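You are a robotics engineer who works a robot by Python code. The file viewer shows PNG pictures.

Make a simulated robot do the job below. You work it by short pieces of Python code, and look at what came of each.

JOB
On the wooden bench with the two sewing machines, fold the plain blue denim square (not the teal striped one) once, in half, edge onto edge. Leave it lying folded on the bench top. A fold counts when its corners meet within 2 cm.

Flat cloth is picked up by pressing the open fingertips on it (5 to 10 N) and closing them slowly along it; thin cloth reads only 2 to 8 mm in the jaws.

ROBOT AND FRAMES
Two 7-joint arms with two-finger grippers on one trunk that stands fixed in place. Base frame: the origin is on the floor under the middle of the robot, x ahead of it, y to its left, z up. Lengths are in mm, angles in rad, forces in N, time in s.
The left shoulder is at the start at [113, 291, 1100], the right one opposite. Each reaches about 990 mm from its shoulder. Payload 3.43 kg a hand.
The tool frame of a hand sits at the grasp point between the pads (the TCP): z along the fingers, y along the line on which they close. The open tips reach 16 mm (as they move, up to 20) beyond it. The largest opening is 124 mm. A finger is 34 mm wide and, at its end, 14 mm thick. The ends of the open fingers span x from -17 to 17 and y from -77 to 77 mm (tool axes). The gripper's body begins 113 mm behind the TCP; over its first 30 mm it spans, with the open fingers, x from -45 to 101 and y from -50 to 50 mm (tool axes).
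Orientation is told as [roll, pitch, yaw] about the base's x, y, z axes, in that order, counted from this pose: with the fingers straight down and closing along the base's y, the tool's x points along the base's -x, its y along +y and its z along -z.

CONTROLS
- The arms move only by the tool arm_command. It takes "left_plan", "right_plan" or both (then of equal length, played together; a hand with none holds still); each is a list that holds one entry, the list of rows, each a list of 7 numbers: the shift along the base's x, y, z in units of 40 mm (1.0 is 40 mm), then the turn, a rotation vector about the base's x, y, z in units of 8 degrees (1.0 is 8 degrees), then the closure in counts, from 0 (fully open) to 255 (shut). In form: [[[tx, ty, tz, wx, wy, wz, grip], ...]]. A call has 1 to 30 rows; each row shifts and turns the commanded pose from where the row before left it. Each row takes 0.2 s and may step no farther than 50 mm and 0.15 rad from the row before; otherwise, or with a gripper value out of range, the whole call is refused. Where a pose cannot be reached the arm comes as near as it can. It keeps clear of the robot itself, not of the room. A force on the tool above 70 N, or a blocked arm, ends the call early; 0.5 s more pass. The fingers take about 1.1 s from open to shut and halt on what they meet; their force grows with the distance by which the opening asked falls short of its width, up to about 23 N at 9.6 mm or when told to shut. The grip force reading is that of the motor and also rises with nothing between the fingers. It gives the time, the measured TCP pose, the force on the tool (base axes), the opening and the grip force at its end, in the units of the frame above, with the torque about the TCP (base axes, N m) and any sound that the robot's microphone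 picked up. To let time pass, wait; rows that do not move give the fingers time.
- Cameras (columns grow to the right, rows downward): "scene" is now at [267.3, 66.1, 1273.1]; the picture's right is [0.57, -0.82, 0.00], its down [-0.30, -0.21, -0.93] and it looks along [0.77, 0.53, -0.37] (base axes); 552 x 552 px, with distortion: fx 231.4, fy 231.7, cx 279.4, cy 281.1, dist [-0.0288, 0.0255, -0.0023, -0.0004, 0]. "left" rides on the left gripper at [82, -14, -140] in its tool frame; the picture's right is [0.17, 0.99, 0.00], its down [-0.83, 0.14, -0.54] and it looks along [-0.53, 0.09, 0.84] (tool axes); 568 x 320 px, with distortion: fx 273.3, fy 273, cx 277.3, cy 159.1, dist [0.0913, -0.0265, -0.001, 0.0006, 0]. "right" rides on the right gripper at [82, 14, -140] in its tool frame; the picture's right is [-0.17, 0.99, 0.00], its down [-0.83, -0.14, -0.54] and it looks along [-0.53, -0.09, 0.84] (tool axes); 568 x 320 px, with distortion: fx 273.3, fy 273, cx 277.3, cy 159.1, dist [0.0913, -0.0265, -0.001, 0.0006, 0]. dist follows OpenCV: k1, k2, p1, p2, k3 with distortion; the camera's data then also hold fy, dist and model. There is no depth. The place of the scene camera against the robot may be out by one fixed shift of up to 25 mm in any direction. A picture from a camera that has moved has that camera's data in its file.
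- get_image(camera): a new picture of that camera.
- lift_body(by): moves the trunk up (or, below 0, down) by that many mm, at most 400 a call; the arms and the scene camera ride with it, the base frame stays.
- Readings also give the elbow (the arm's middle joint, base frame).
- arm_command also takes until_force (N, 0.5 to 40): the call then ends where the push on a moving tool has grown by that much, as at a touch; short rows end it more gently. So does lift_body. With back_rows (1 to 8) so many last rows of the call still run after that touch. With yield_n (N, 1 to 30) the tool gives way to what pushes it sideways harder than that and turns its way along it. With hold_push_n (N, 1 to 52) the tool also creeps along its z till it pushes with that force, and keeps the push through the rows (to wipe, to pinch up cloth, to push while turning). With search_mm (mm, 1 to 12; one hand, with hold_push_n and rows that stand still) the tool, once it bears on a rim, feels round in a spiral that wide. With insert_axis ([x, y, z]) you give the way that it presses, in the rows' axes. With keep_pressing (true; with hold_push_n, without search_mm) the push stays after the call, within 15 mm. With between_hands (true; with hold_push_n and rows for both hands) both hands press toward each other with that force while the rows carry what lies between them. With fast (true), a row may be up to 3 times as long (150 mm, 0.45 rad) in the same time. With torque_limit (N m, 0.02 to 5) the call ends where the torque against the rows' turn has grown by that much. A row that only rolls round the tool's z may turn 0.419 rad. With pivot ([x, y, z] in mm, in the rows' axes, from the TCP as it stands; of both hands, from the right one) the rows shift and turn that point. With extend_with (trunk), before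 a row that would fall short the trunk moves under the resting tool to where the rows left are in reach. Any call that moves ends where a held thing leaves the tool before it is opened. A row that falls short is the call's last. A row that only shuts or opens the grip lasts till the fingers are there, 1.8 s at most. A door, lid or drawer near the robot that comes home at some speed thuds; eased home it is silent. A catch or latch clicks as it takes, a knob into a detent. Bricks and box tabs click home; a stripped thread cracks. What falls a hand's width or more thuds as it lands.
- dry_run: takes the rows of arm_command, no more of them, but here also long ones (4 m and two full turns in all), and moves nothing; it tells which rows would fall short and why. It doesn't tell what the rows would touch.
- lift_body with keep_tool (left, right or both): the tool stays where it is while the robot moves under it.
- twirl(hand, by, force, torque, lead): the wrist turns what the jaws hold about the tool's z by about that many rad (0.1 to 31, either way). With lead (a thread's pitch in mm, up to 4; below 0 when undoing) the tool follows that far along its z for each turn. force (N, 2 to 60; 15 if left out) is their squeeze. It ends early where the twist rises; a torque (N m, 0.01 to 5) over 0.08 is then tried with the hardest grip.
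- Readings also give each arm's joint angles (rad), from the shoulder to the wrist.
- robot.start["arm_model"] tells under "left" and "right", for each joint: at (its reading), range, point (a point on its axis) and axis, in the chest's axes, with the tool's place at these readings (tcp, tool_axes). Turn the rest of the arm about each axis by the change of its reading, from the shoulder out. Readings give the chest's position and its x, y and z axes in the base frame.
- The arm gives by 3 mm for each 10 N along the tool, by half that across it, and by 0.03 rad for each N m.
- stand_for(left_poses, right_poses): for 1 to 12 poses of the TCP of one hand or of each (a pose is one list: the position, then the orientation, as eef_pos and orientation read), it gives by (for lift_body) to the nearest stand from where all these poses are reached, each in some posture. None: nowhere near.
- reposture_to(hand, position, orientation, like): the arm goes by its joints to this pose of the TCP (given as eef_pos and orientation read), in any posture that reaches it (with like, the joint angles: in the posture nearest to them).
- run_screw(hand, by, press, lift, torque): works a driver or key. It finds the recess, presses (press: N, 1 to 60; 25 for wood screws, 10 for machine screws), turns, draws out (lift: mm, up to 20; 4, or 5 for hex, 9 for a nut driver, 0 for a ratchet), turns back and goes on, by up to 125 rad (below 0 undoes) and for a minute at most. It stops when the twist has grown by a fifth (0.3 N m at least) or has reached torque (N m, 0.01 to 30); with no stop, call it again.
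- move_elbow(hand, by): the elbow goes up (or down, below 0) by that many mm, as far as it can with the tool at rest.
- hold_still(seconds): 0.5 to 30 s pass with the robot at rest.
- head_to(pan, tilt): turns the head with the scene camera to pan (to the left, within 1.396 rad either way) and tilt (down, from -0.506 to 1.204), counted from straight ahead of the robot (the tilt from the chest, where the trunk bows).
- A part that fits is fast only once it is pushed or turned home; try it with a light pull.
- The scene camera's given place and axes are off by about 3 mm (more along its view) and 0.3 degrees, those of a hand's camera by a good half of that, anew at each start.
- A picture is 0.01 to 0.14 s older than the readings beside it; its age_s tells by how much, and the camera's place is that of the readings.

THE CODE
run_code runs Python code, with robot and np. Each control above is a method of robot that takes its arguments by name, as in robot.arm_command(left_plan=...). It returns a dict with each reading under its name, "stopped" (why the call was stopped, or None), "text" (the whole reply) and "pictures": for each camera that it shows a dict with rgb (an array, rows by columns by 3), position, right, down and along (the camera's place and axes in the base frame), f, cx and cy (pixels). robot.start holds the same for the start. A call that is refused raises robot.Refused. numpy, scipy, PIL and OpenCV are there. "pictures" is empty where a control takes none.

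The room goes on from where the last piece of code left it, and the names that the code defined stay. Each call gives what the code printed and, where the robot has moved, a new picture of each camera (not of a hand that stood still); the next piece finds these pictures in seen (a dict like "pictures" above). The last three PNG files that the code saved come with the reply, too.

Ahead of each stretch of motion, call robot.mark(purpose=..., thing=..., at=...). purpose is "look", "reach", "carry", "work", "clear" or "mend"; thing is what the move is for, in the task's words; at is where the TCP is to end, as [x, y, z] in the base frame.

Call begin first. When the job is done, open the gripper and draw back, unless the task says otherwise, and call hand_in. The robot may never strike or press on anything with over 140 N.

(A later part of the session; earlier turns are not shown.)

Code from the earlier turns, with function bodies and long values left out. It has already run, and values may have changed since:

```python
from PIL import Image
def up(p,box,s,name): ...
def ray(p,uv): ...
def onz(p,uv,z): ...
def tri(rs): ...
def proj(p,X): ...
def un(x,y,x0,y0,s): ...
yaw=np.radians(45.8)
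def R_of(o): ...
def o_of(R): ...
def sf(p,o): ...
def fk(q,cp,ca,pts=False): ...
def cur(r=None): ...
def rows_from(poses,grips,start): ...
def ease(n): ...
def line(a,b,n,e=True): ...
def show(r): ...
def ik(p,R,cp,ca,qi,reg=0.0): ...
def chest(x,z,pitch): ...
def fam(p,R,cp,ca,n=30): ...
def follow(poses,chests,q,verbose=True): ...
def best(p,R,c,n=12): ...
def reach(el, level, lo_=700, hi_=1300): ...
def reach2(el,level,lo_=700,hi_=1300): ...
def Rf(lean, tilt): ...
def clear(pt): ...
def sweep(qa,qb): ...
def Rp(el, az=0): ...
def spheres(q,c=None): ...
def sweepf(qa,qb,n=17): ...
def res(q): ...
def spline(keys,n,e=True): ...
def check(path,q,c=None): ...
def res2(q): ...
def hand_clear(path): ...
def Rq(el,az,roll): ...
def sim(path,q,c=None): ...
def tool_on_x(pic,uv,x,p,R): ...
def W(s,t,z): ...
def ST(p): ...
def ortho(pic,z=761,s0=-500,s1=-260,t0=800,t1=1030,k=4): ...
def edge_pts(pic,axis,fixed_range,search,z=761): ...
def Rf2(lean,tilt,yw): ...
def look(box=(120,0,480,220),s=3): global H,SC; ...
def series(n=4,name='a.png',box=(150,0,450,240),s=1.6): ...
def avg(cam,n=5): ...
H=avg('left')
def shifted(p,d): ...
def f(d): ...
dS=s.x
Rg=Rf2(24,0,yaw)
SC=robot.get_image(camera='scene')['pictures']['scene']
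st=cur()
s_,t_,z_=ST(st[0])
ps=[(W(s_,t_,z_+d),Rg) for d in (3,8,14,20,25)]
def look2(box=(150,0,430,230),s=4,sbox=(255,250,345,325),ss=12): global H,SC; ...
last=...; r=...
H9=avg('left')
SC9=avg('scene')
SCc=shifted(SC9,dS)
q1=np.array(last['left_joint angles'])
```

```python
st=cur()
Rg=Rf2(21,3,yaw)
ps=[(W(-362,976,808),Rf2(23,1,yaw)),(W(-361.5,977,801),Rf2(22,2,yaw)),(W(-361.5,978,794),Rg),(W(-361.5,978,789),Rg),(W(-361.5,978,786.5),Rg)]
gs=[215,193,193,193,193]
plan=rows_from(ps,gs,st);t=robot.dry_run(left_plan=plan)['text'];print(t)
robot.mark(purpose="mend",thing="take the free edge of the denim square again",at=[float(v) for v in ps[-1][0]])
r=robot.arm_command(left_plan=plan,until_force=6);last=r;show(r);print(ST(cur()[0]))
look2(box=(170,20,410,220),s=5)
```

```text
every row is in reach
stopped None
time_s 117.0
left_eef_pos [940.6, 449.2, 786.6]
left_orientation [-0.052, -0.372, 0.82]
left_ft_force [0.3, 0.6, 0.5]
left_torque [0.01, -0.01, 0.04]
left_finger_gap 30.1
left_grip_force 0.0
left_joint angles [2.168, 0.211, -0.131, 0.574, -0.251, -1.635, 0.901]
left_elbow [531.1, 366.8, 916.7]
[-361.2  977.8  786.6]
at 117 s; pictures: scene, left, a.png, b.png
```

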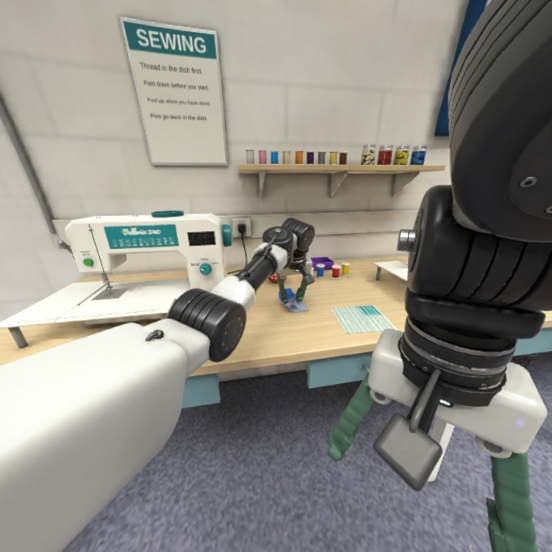

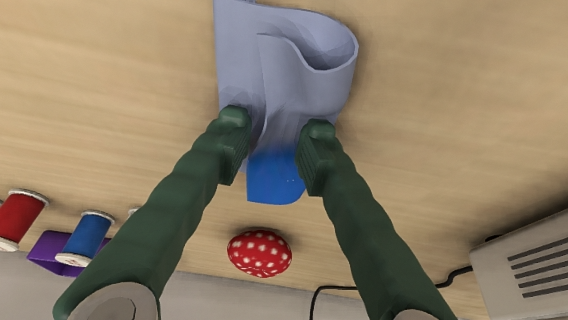

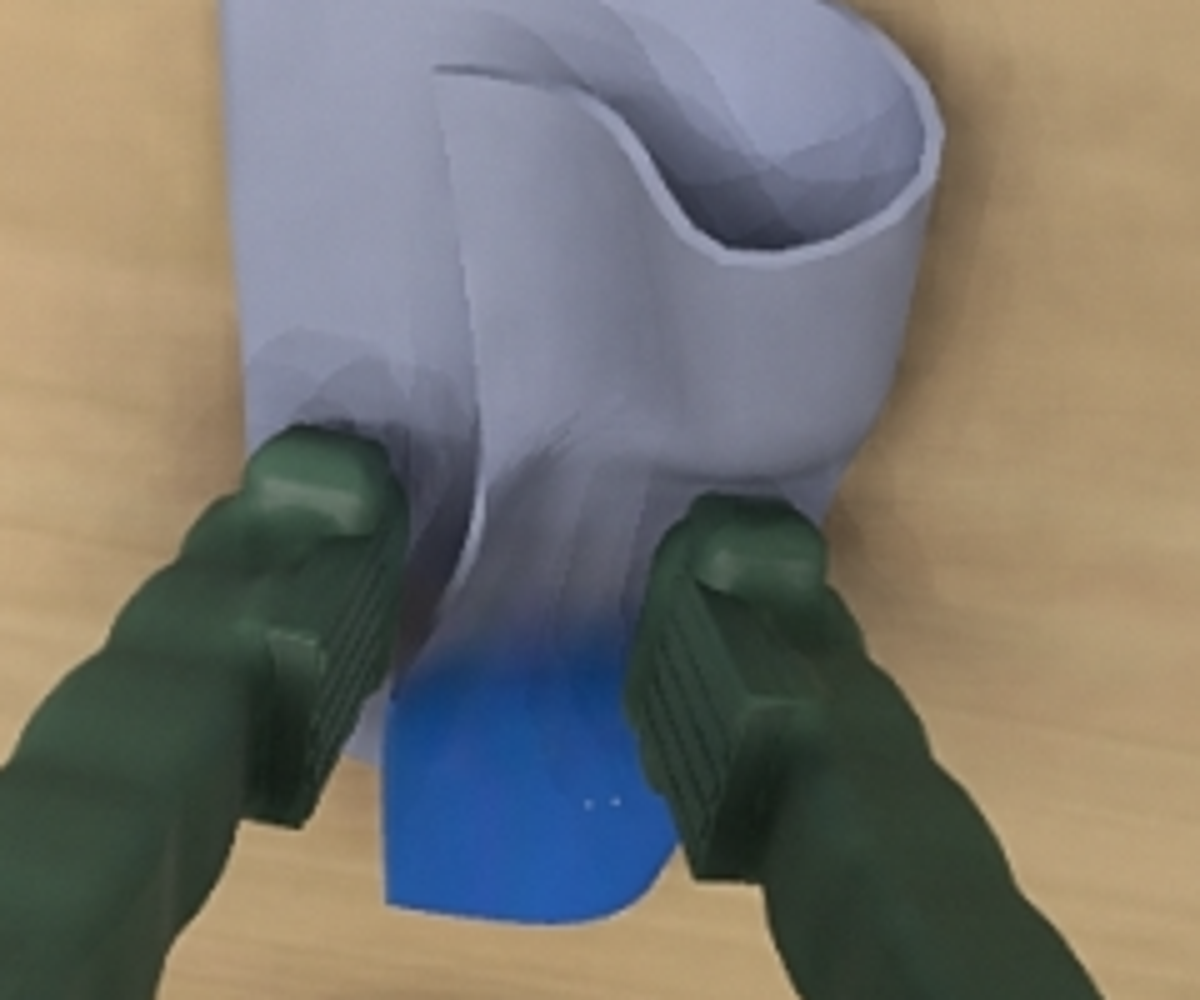

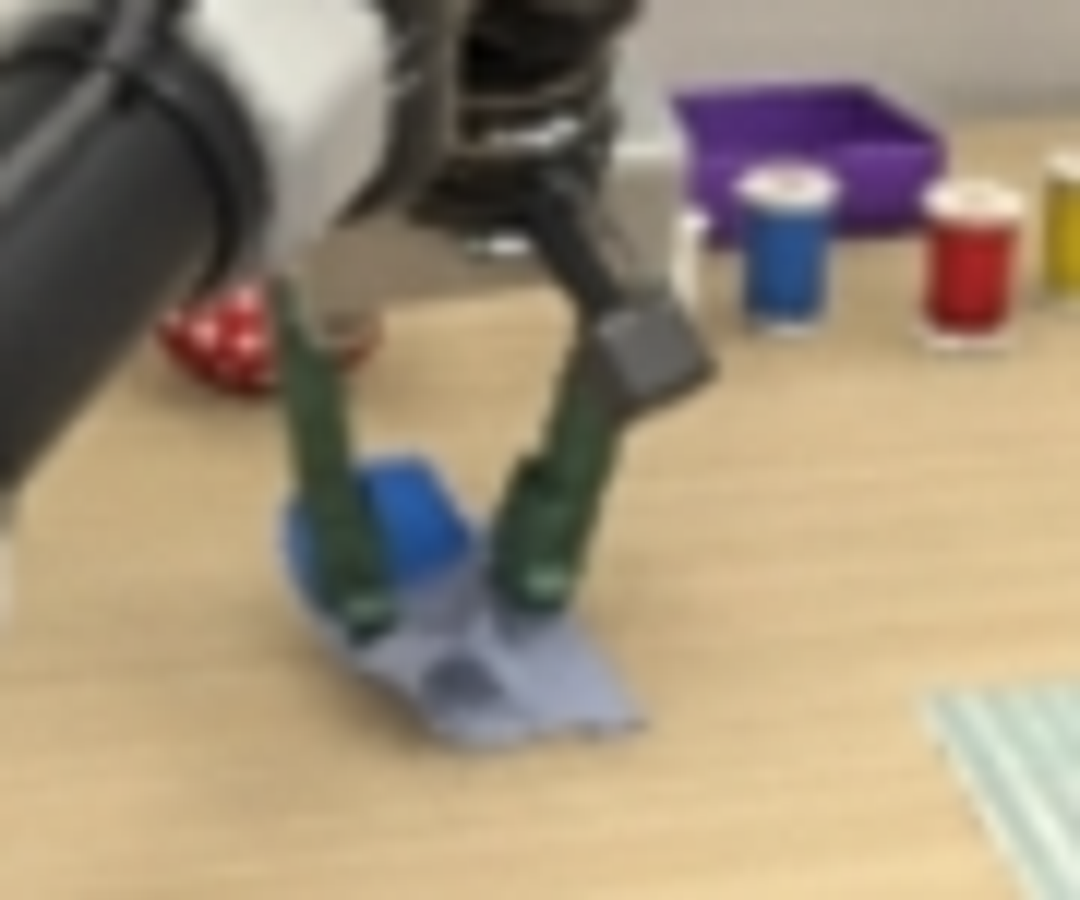

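```python
st=cur();s_,t_,z_=ST(st[0])
gs=[205,217,229,240,250.8]
ps=[(W(s_+2.6*(i+1),t_,z),Rg) for i,z in enumerate([786,785.5,785,784.3,783.6])]
robot.mark(purpose="mend",thing="pinch the free edge of the denim square",at=[float(v) for v in ps[-1][0]])
r=robot.arm_command(left_plan=rows_from(ps,gs,st));last=r;show(r);print(ST(cur()[0]))
if r['left_grip_force']>8:
    r=robot.arm_command(left_plan=[[[0,0,0,0,0,0,249]]]);last=r;show(r)
look2(box=(170,20,410,220),s=5)
```

```text
stopped None
time_s 118.5
left_eef_pos [930.2, 458.5, 785.5]
left_orientation [-0.058, -0.367, 0.821]
left_ft_force [0.8, -0.9, 0.6]
left_torque [0.0, -0.04, -0.03]
left_finger_gap 1.9
left_grip_force 16.9
left_joint angles [2.121, 0.227, -0.089, 0.663, -0.274, -1.679, 0.899]
left_elbow [524.7, 373.7, 898.1]
[-347.2  977.2  785.5]
stopped None
time_s 119.6
left_eef_pos [930.0, 456.4, 784.3]
left_orientation [-0.059, -0.368, 0.823]
left_ft_force [0.8, 1.3, -0.9]
left_torque [-0.01, 0.0, -0.04]
left_finger_gap 3.0
left_grip_force 0.1
left_joint angles [2.119, 0.227, -0.089, 0.667, -0.272, -1.679, 0.901]
left_elbow [527.5, 376.4, 899.5]
at 120 s; pictures: scene, left, a.png, b.png
```

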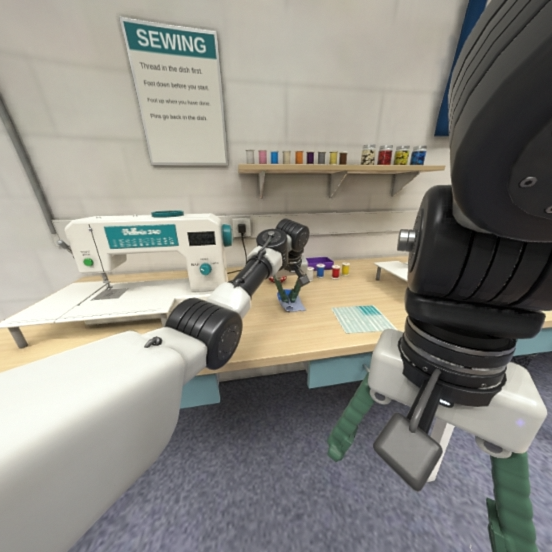

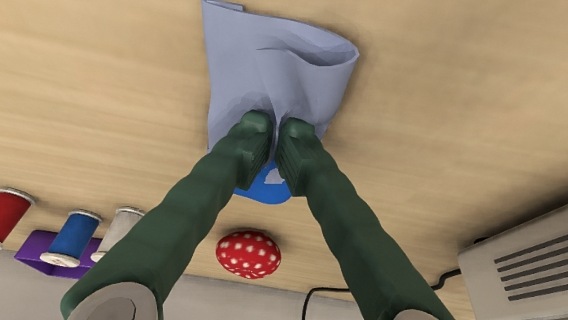

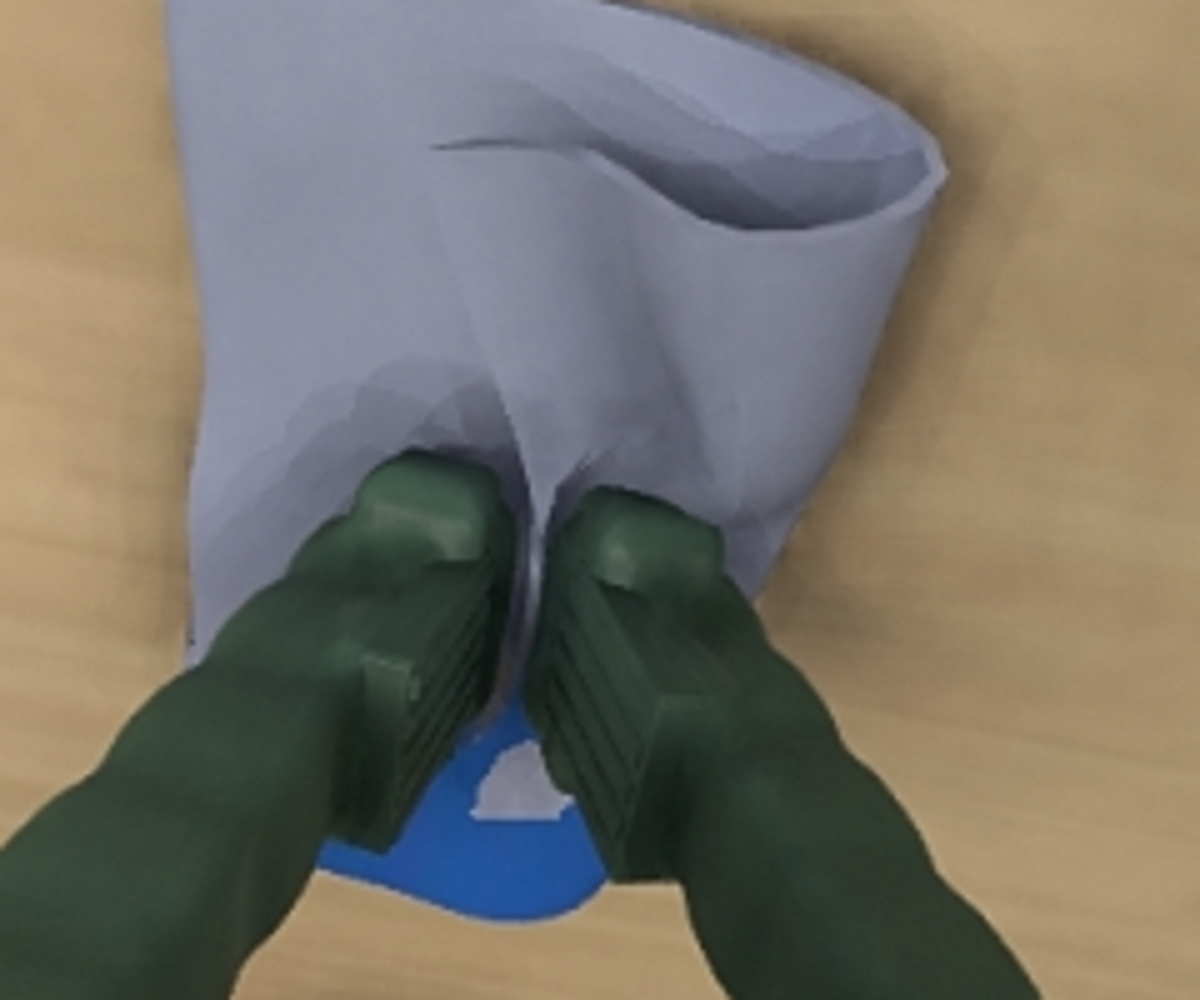

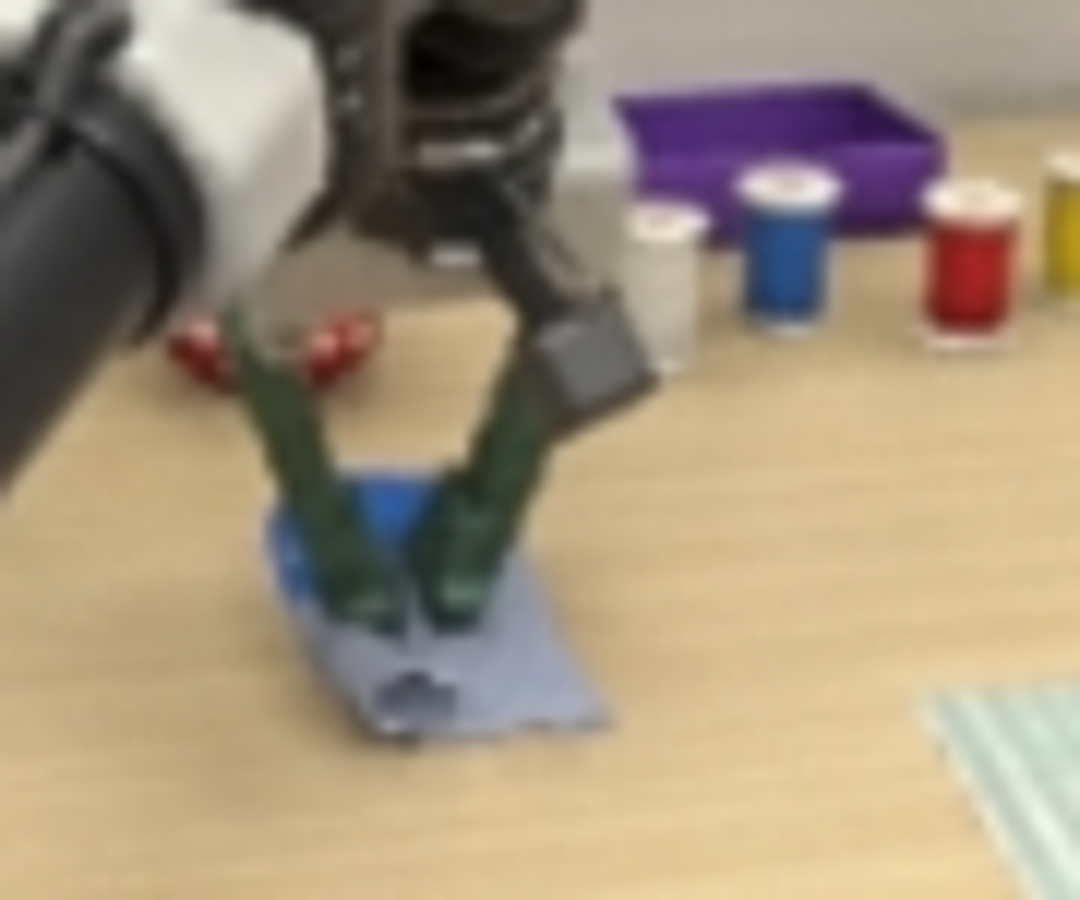

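```python
r=robot.arm_command(left_plan=[[[0,0,0,0,0,0,243],[0,0,0,0,0,0,250]]]);last=r
print(r['time_s'],r['left_finger_gap'],r['left_grip_force'],r['stopped'])
if r['left_grip_force']>8:
    r=robot.arm_command(left_plan=[[[0,0,0,0,0,0,249]]]);last=r;show(r)
look2(box=(170,20,410,220),s=5)
st=cur();s_,t_,z_=ST(st[0]);q1=np.array(last['left_joint angles']);c1=(last['chest position'],last['chest axes'])
keysL=[st,(W(-358,974,812),Rf2(21,16,yaw)),(W(-368,965,865),Rf2(22,26,yaw)),(W(-366,950,928),Rf2(22,28,yaw))]
psL=spline(keysL,12)
print(robot.dry_run(left_plan=rows_from(psL,[250]*12,st))['text']);_=check(psL,q1)
```

```text
121.0 2.4 0.1 stopped in row 2 (left hand): the held thing left the tool; the commanded pose is now the measured one
every row is in reach
[931. 456. 787.] [ 2.1   0.23 -0.06  0.71 -0.28 -1.68  0.9 ] 0.0 [525. 375. 891.] [ 75. 192.  83.]
[932. 454. 792.] [ 2.08  0.22 -0.01  0.75 -0.28 -1.68  0.9 ] 0.0 [523. 375. 884.] [ 70. 190.  77.]
[934. 452. 799.] [ 2.06  0.22  0.05  0.81 -0.29 -1.69  0.9 ] 0.0 [522. 374. 877.] [ 65. 186.  72.]
[935. 450. 809.] [ 2.04  0.2   0.11  0.86 -0.29 -1.69  0.89] 0.0 [521. 372. 870.] [ 61. 183.  67.]
[937. 446. 823.] [ 2.03  0.19  0.18  0.92 -0.29 -1.69  0.89] 0.0 [521. 367. 865.] [ 59. 182.  65.]
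[937. 441. 841.] [ 2.03  0.17  0.23  0.97 -0.29 -1.7   0.88] 0.0 [522. 362. 863.] [ 59. 185.  66.]
[937. 436. 861.] [ 2.04  0.15  0.26  1.01 -0.29 -1.71  0.88] 0.0 [523. 356. 865.] [ 56. 190.  69.]
[935. 433. 879.] [ 2.05  0.14  0.28  1.03 -0.29 -1.73  0.88] 0.0 [525. 353. 871.] [ 57. 197.  75.]
[932. 430. 895.] [ 2.07  0.13  0.29  1.04 -0.29 -1.75  0.88] 0.0 [527. 351. 879.] [ 61. 204.  81.]
[929. 428. 909.] [ 2.09  0.13  0.29  1.04 -0.29 -1.77  0.88] 0.0 [529. 350. 886.] [ 66. 210.  87.]
[927. 427. 920.] [ 2.11  0.13  0.29  1.05 -0.28 -1.79  0.89] 0.0 [530. 349. 893.] [ 70. 214.  92.]
[925. 426. 928.] [ 2.12  0.13  0.29  1.05 -0.28 -1.8   0.89] 0.0 [531. 349. 897.] [ 71. 216.  95.]
at 121 s; pictures: scene, a.png, b.png
```

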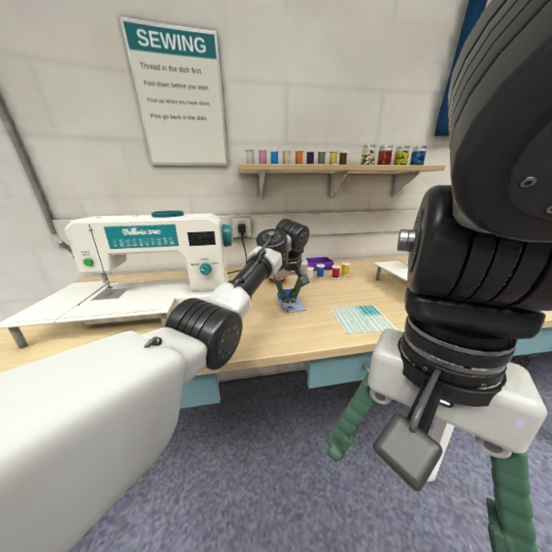

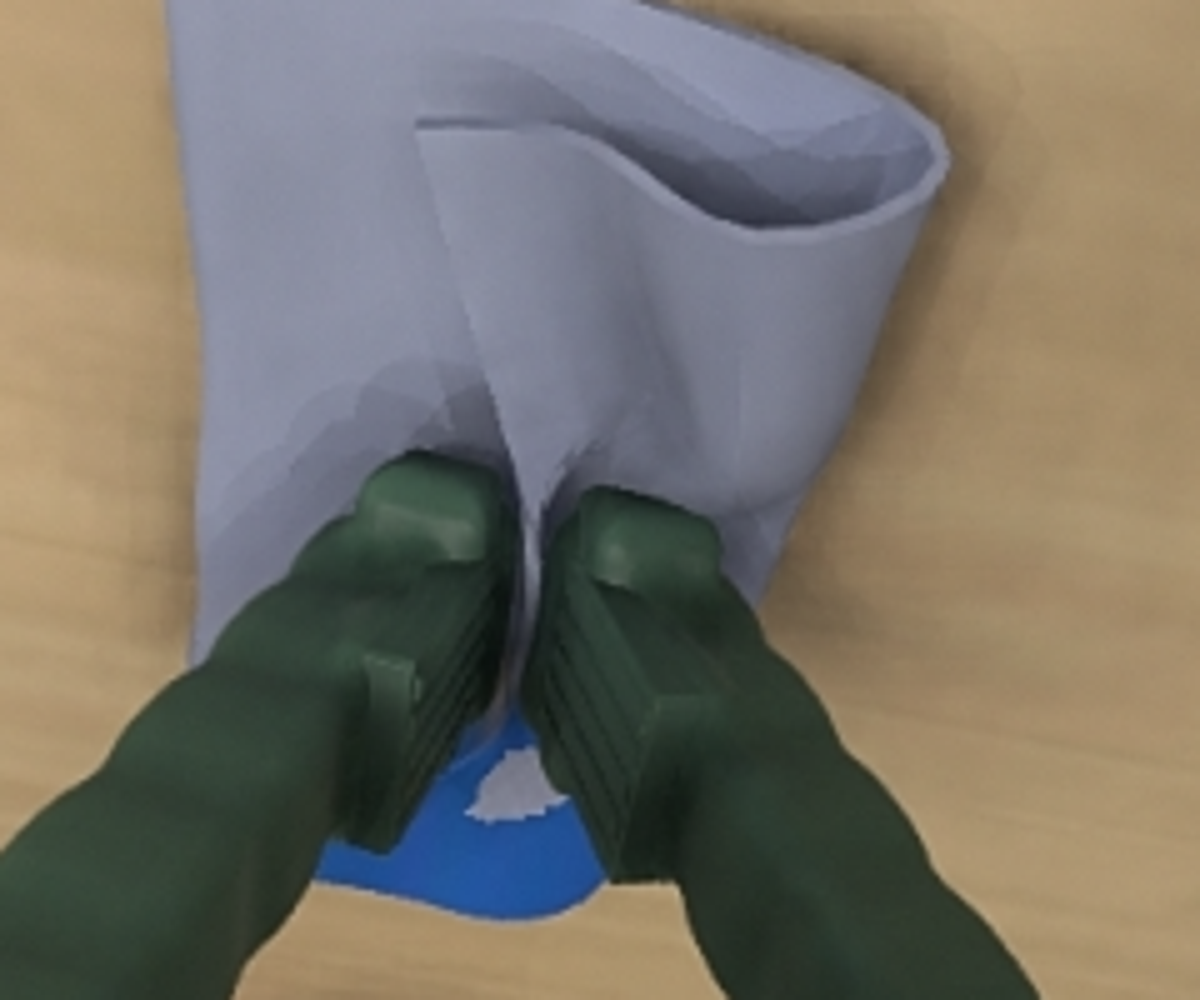

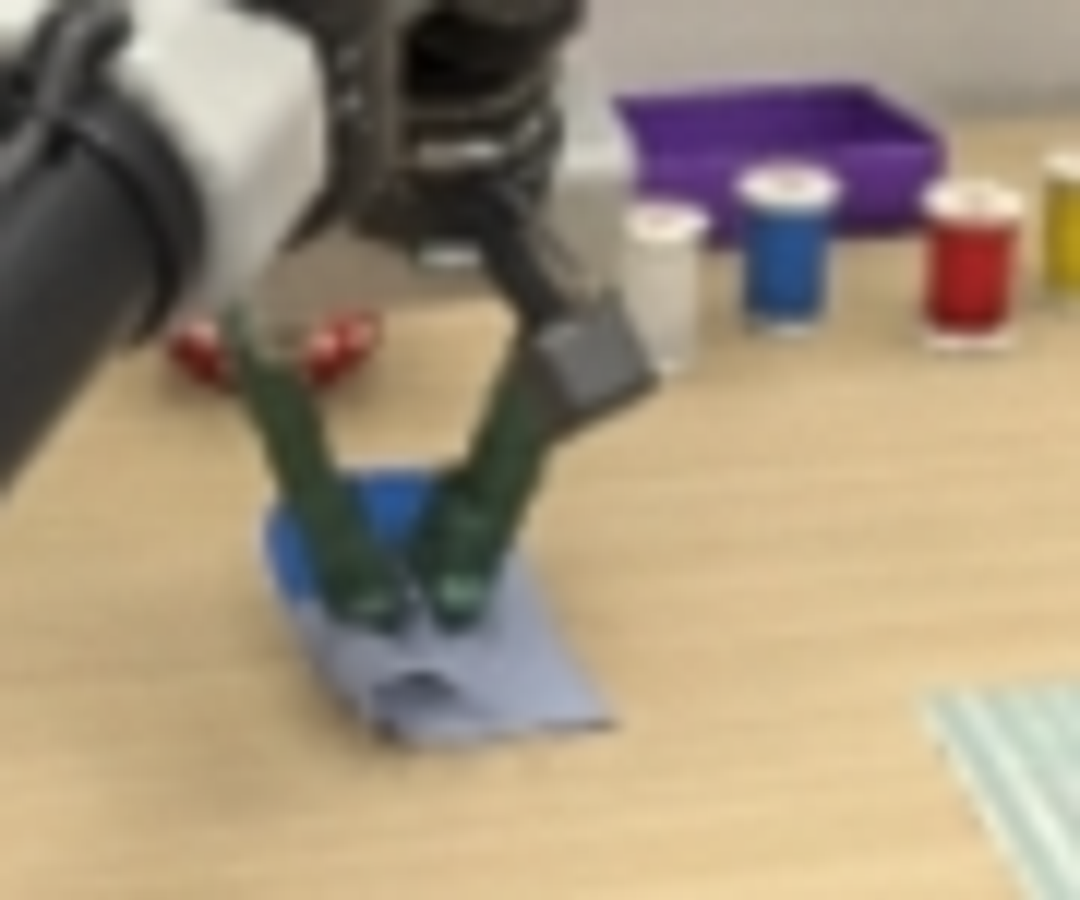

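```python
def tip_pose(s,t,z,lean,tilt,yw_=None):
    R=Rf2(lean,tilt,yaw if yw_ is None else yw_)
    return (W(s,t,z)-R[:,2]*14,R)
tip0=ST(st[0]+st[1][:,2]*14);print(tip0)
s0,t0_,z0=tip0
ps=[tip_pose(s0,t0_,z0+2,21,9),tip_pose(s0-1,t0_,z0+6,21,16),tip_pose(s0-3,t0_,z0+12,21,23),tip_pose(s0-7,t0_-1,z0+21,21,29),tip_pose(s0-13,t0_-2,z0+32,21,32),tip_pose(s0-19,t0_-3,z0+42,21,33)]
plan=rows_from(ps,[250]*6,st);t=robot.dry_run(left_plan=plan)['text'];print(t);_=check(ps,q1)
robot.mark(purpose="work",thing="lift the denim square by its edge",at=[float(v) for v in ps[-1][0]])
r=robot.arm_command(left_plan=plan);last=r;show(r);print(ST(cur()[0]))
look2()
```

```text
[-349.2  980.7  771.2]
every row is in reach
[929. 457. 786.] [ 2.05  0.22  0.03  0.81 -0.29 -1.69  0.9 ] 0.0 [520. 377. 871.] [ 65. 181.  67.]
[929. 458. 790.] [ 1.98  0.21  0.16  0.93 -0.3  -1.69  0.88] 0.0 [515. 374. 847.] [ 53. 167.  52.]
[929. 457. 795.] [ 1.94  0.17  0.28  1.03 -0.31 -1.67  0.86] 0.0 [511. 366. 830.] [ 39. 159.  46.]
[930. 455. 804.] [ 1.92  0.14  0.39  1.09 -0.32 -1.65  0.83] 0.0 [510. 355. 821.] [ 24. 158.  48.]
[934. 450. 814.] [ 1.92  0.12  0.43  1.11 -0.33 -1.64  0.83] 0.0 [511. 349. 822.] [ 21. 162.  52.]
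[937. 446. 824.] [ 1.94  0.11  0.43  1.1  -0.32 -1.64  0.83] 0.0 [514. 347. 828.] [ 24. 166.  54.]
stopped None
time_s 122.6
left_eef_pos [937.8, 446.8, 823.2]
left_orientation [-0.61, -0.304, 1.004]
left_ft_force [0.0, -0.2, -0.6]
left_torque [0.0, -0.01, -0.02]
left_finger_gap 2.4
left_grip_force 0.1
left_joint angles [1.941, 0.11, 0.44, 1.107, -0.318, -1.642, 0.826]
left_elbow [511.3, 349.7, 827.0]
[-360.8  974.1  823.2]
at 123 s; pictures: scene, left, a.png, b.png
```

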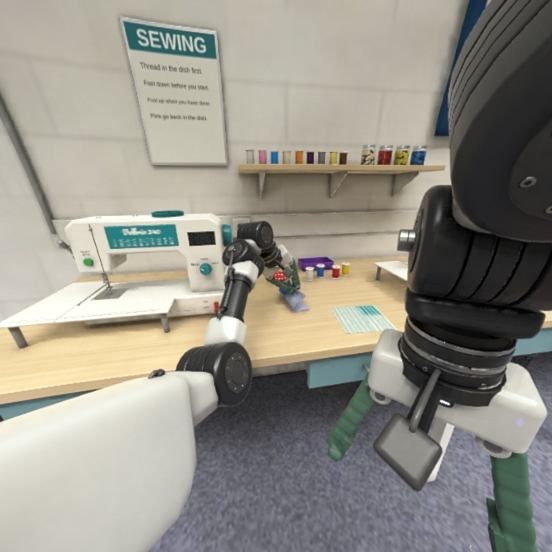

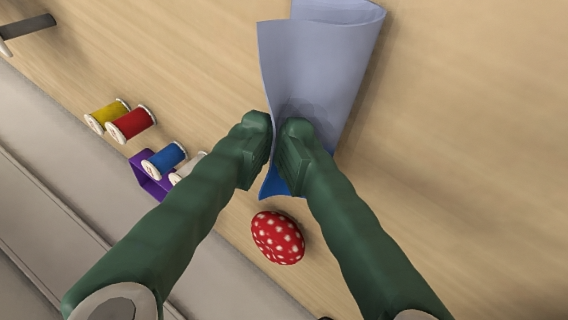

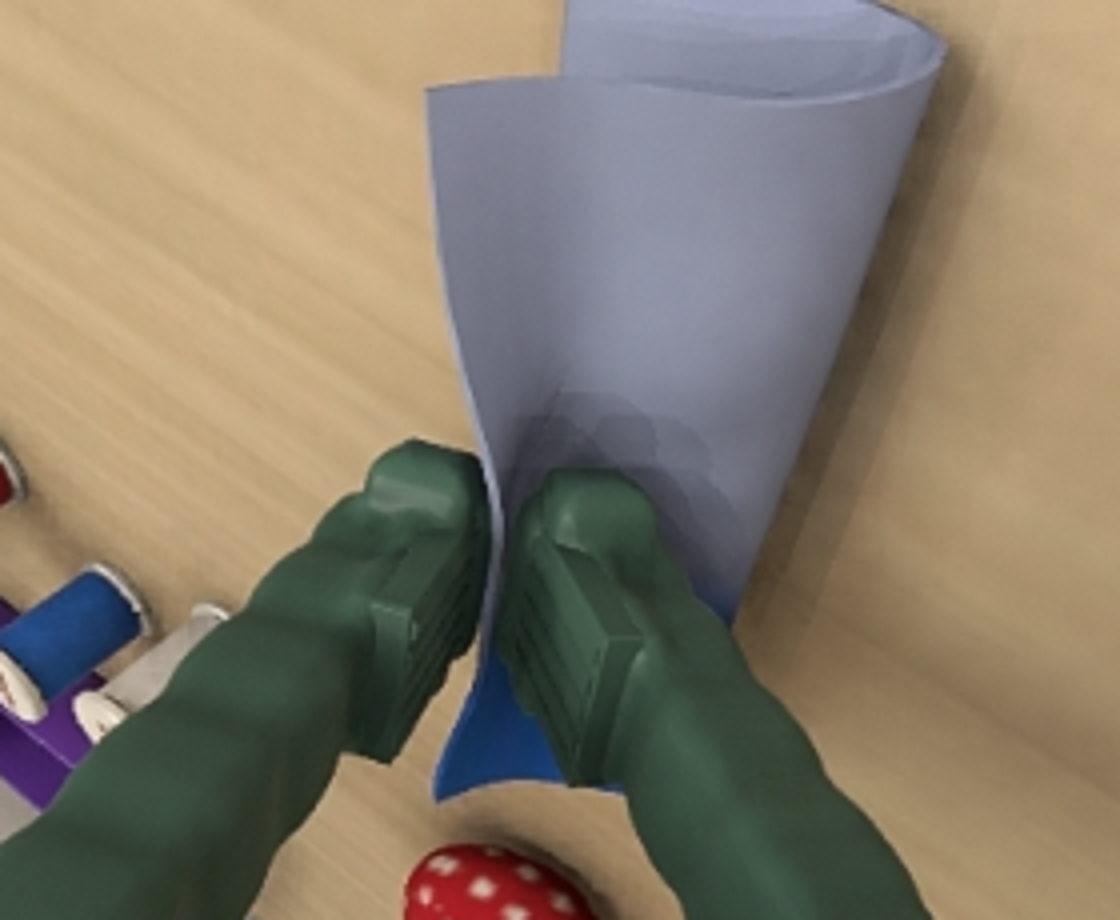

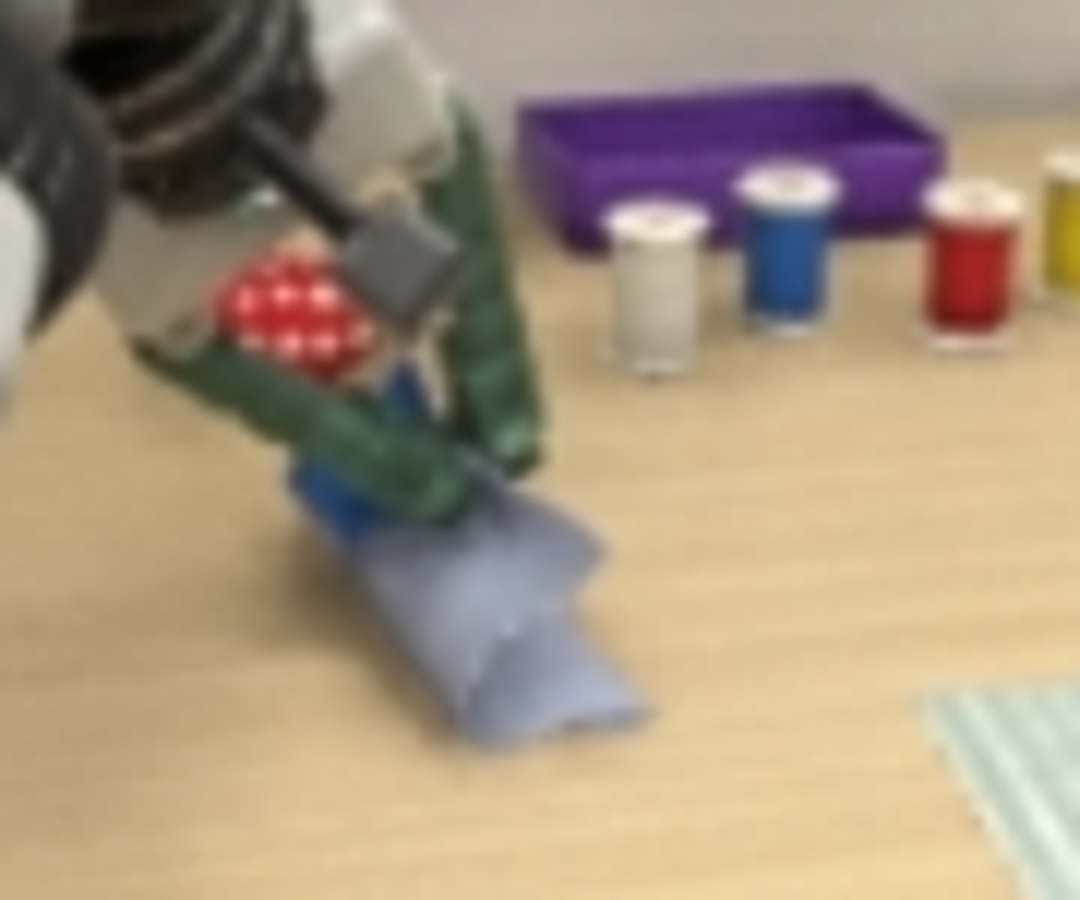

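```python
st=cur();q1=np.array(last['left_joint angles']);c1=(last['chest position'],last['chest axes'])
keys=[st,tip_pose(-388,972,865,21,32),tip_pose(-392,962,922,21,31)]
ps=spline(keys,10)
plan=rows_from(ps,[250]*10,st);t=robot.dry_run(left_plan=plan)['text'];print(t);q,m,em,mg=sim(ps,q1);print(m,em,mg);_=check(ps[1::3],q1)
if 'short' not in t and m[0]>20:
    robot.mark(purpose="work",thing="lift the denim square by its edge until it hangs",at=[float(v) for v in ps[-1][0]])
    r=robot.arm_command(left_plan=plan);last=r;show(r);print(ST(cur()[0]))
    look2(sbox=(255,225,345,325),ss=11)
```

```text
every row is in reach
[ 24.91744319 168.36901936  56.22524855] 7.02273457566892e-07 0.2755702770559336
[942. 440. 839.] [ 1.97  0.11  0.41  1.07 -0.31 -1.65  0.84] 0.0 [518. 347. 840.] [ 29. 173.  59.]
[947. 427. 877.] [ 2.05  0.12  0.35  1.02 -0.29 -1.67  0.86] 0.0 [526. 347. 870.] [ 46. 194.  76.]
[945. 420. 916.] [ 2.13  0.12  0.32  0.98 -0.27 -1.71  0.88] 0.0 [531. 347. 899.] [ 64. 216.  97.]
stopped None
time_s 125.2
left_eef_pos [943.9, 418.1, 935.7]
left_orientation [-0.569, -0.312, 0.995]
left_ft_force [0.0, 0.2, 0.8]
left_torque [0.0, 0.06, 0.0]
left_finger_gap 2.4
left_grip_force 0.0
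left_joint angles [2.162, 0.122, 0.3, 0.965, -0.246, -1.737, 0.869]
left_elbow [530.8, 347.0, 913.8]
[-385.2  957.8  935.7]
at 127 s; pictures: scene, left, a.png, b.png
```

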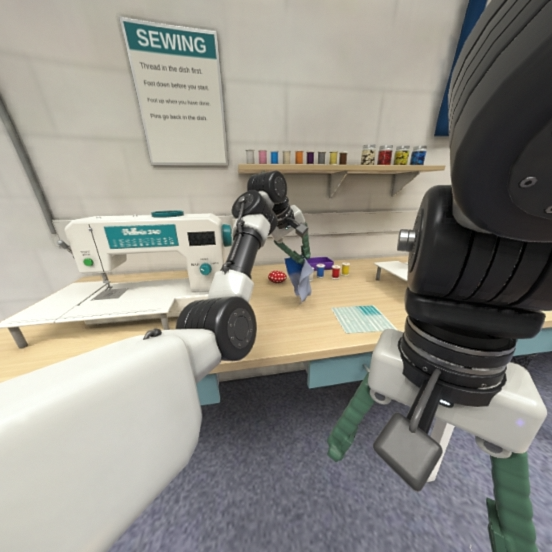

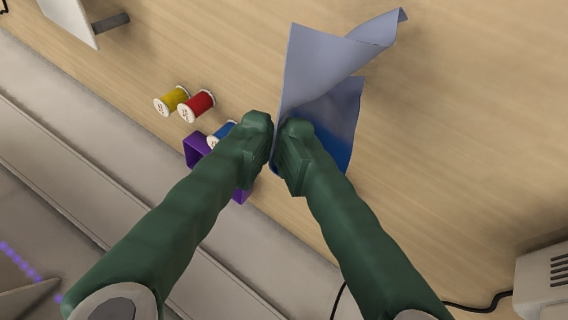

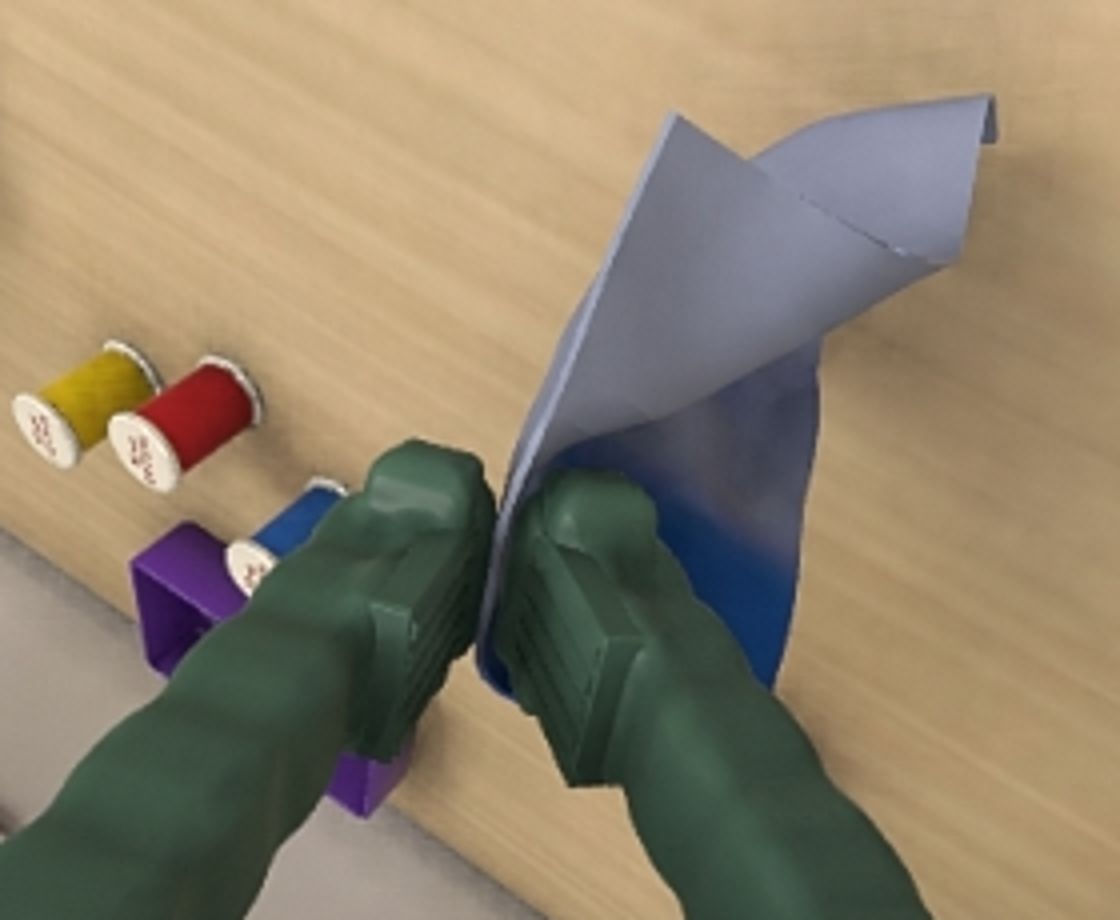

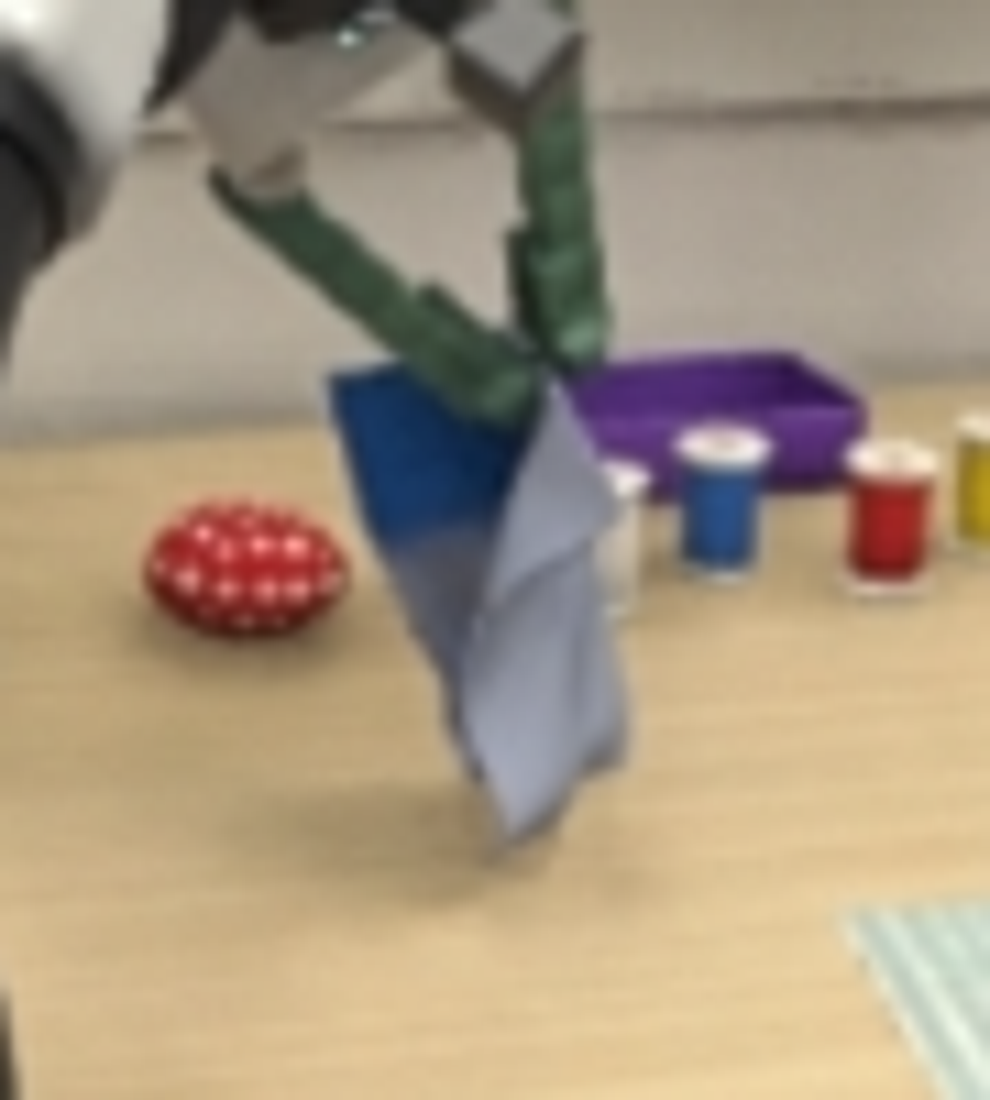

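```python
H10=avg('left',4);SC10=avg('scene',6);SCc=shifted(SC10,dS)
for k,a,b in [('low near',(990,97),(512,848)),('NR',(675,114),(615,510)),('near kink',(948,264),(480,610))]:
    x,e=tri([ray(H10,un(*a,150,0,4)),ray(SCc,un(*b,255,225,11))]);print(k,ST(x),e)
g=np.clip((H10['rgb'].astype(float)-30)*1.7,0,255).astype(np.uint8)
Image.fromarray(g).crop((265,0,425,185)).resize((1120,1295),Image.LANCZOS).save('a.png')
g=np.clip((SC10['rgb'].astype(float)-30)*1.3,0,255).astype(np.uint8)
Image.fromarray(g).crop((278,250,324,310)).resize((920,1200),Image.LANCZOS).save('b.png')
R_=robot.get_image(camera='right')['pictures']['right'];Image.fromarray(R_['rgb']).save('c.png')
```

```text
low near [-378.3  931.5  785.1] [2.9, 2.9]
NR [-395.1  898.5  903.1] [1.9, 1.9]
near kink [-361.7  917.8  869.4] [3.1, 3.1]
at 128 s; pictures: a.png, b.png, c.png
```

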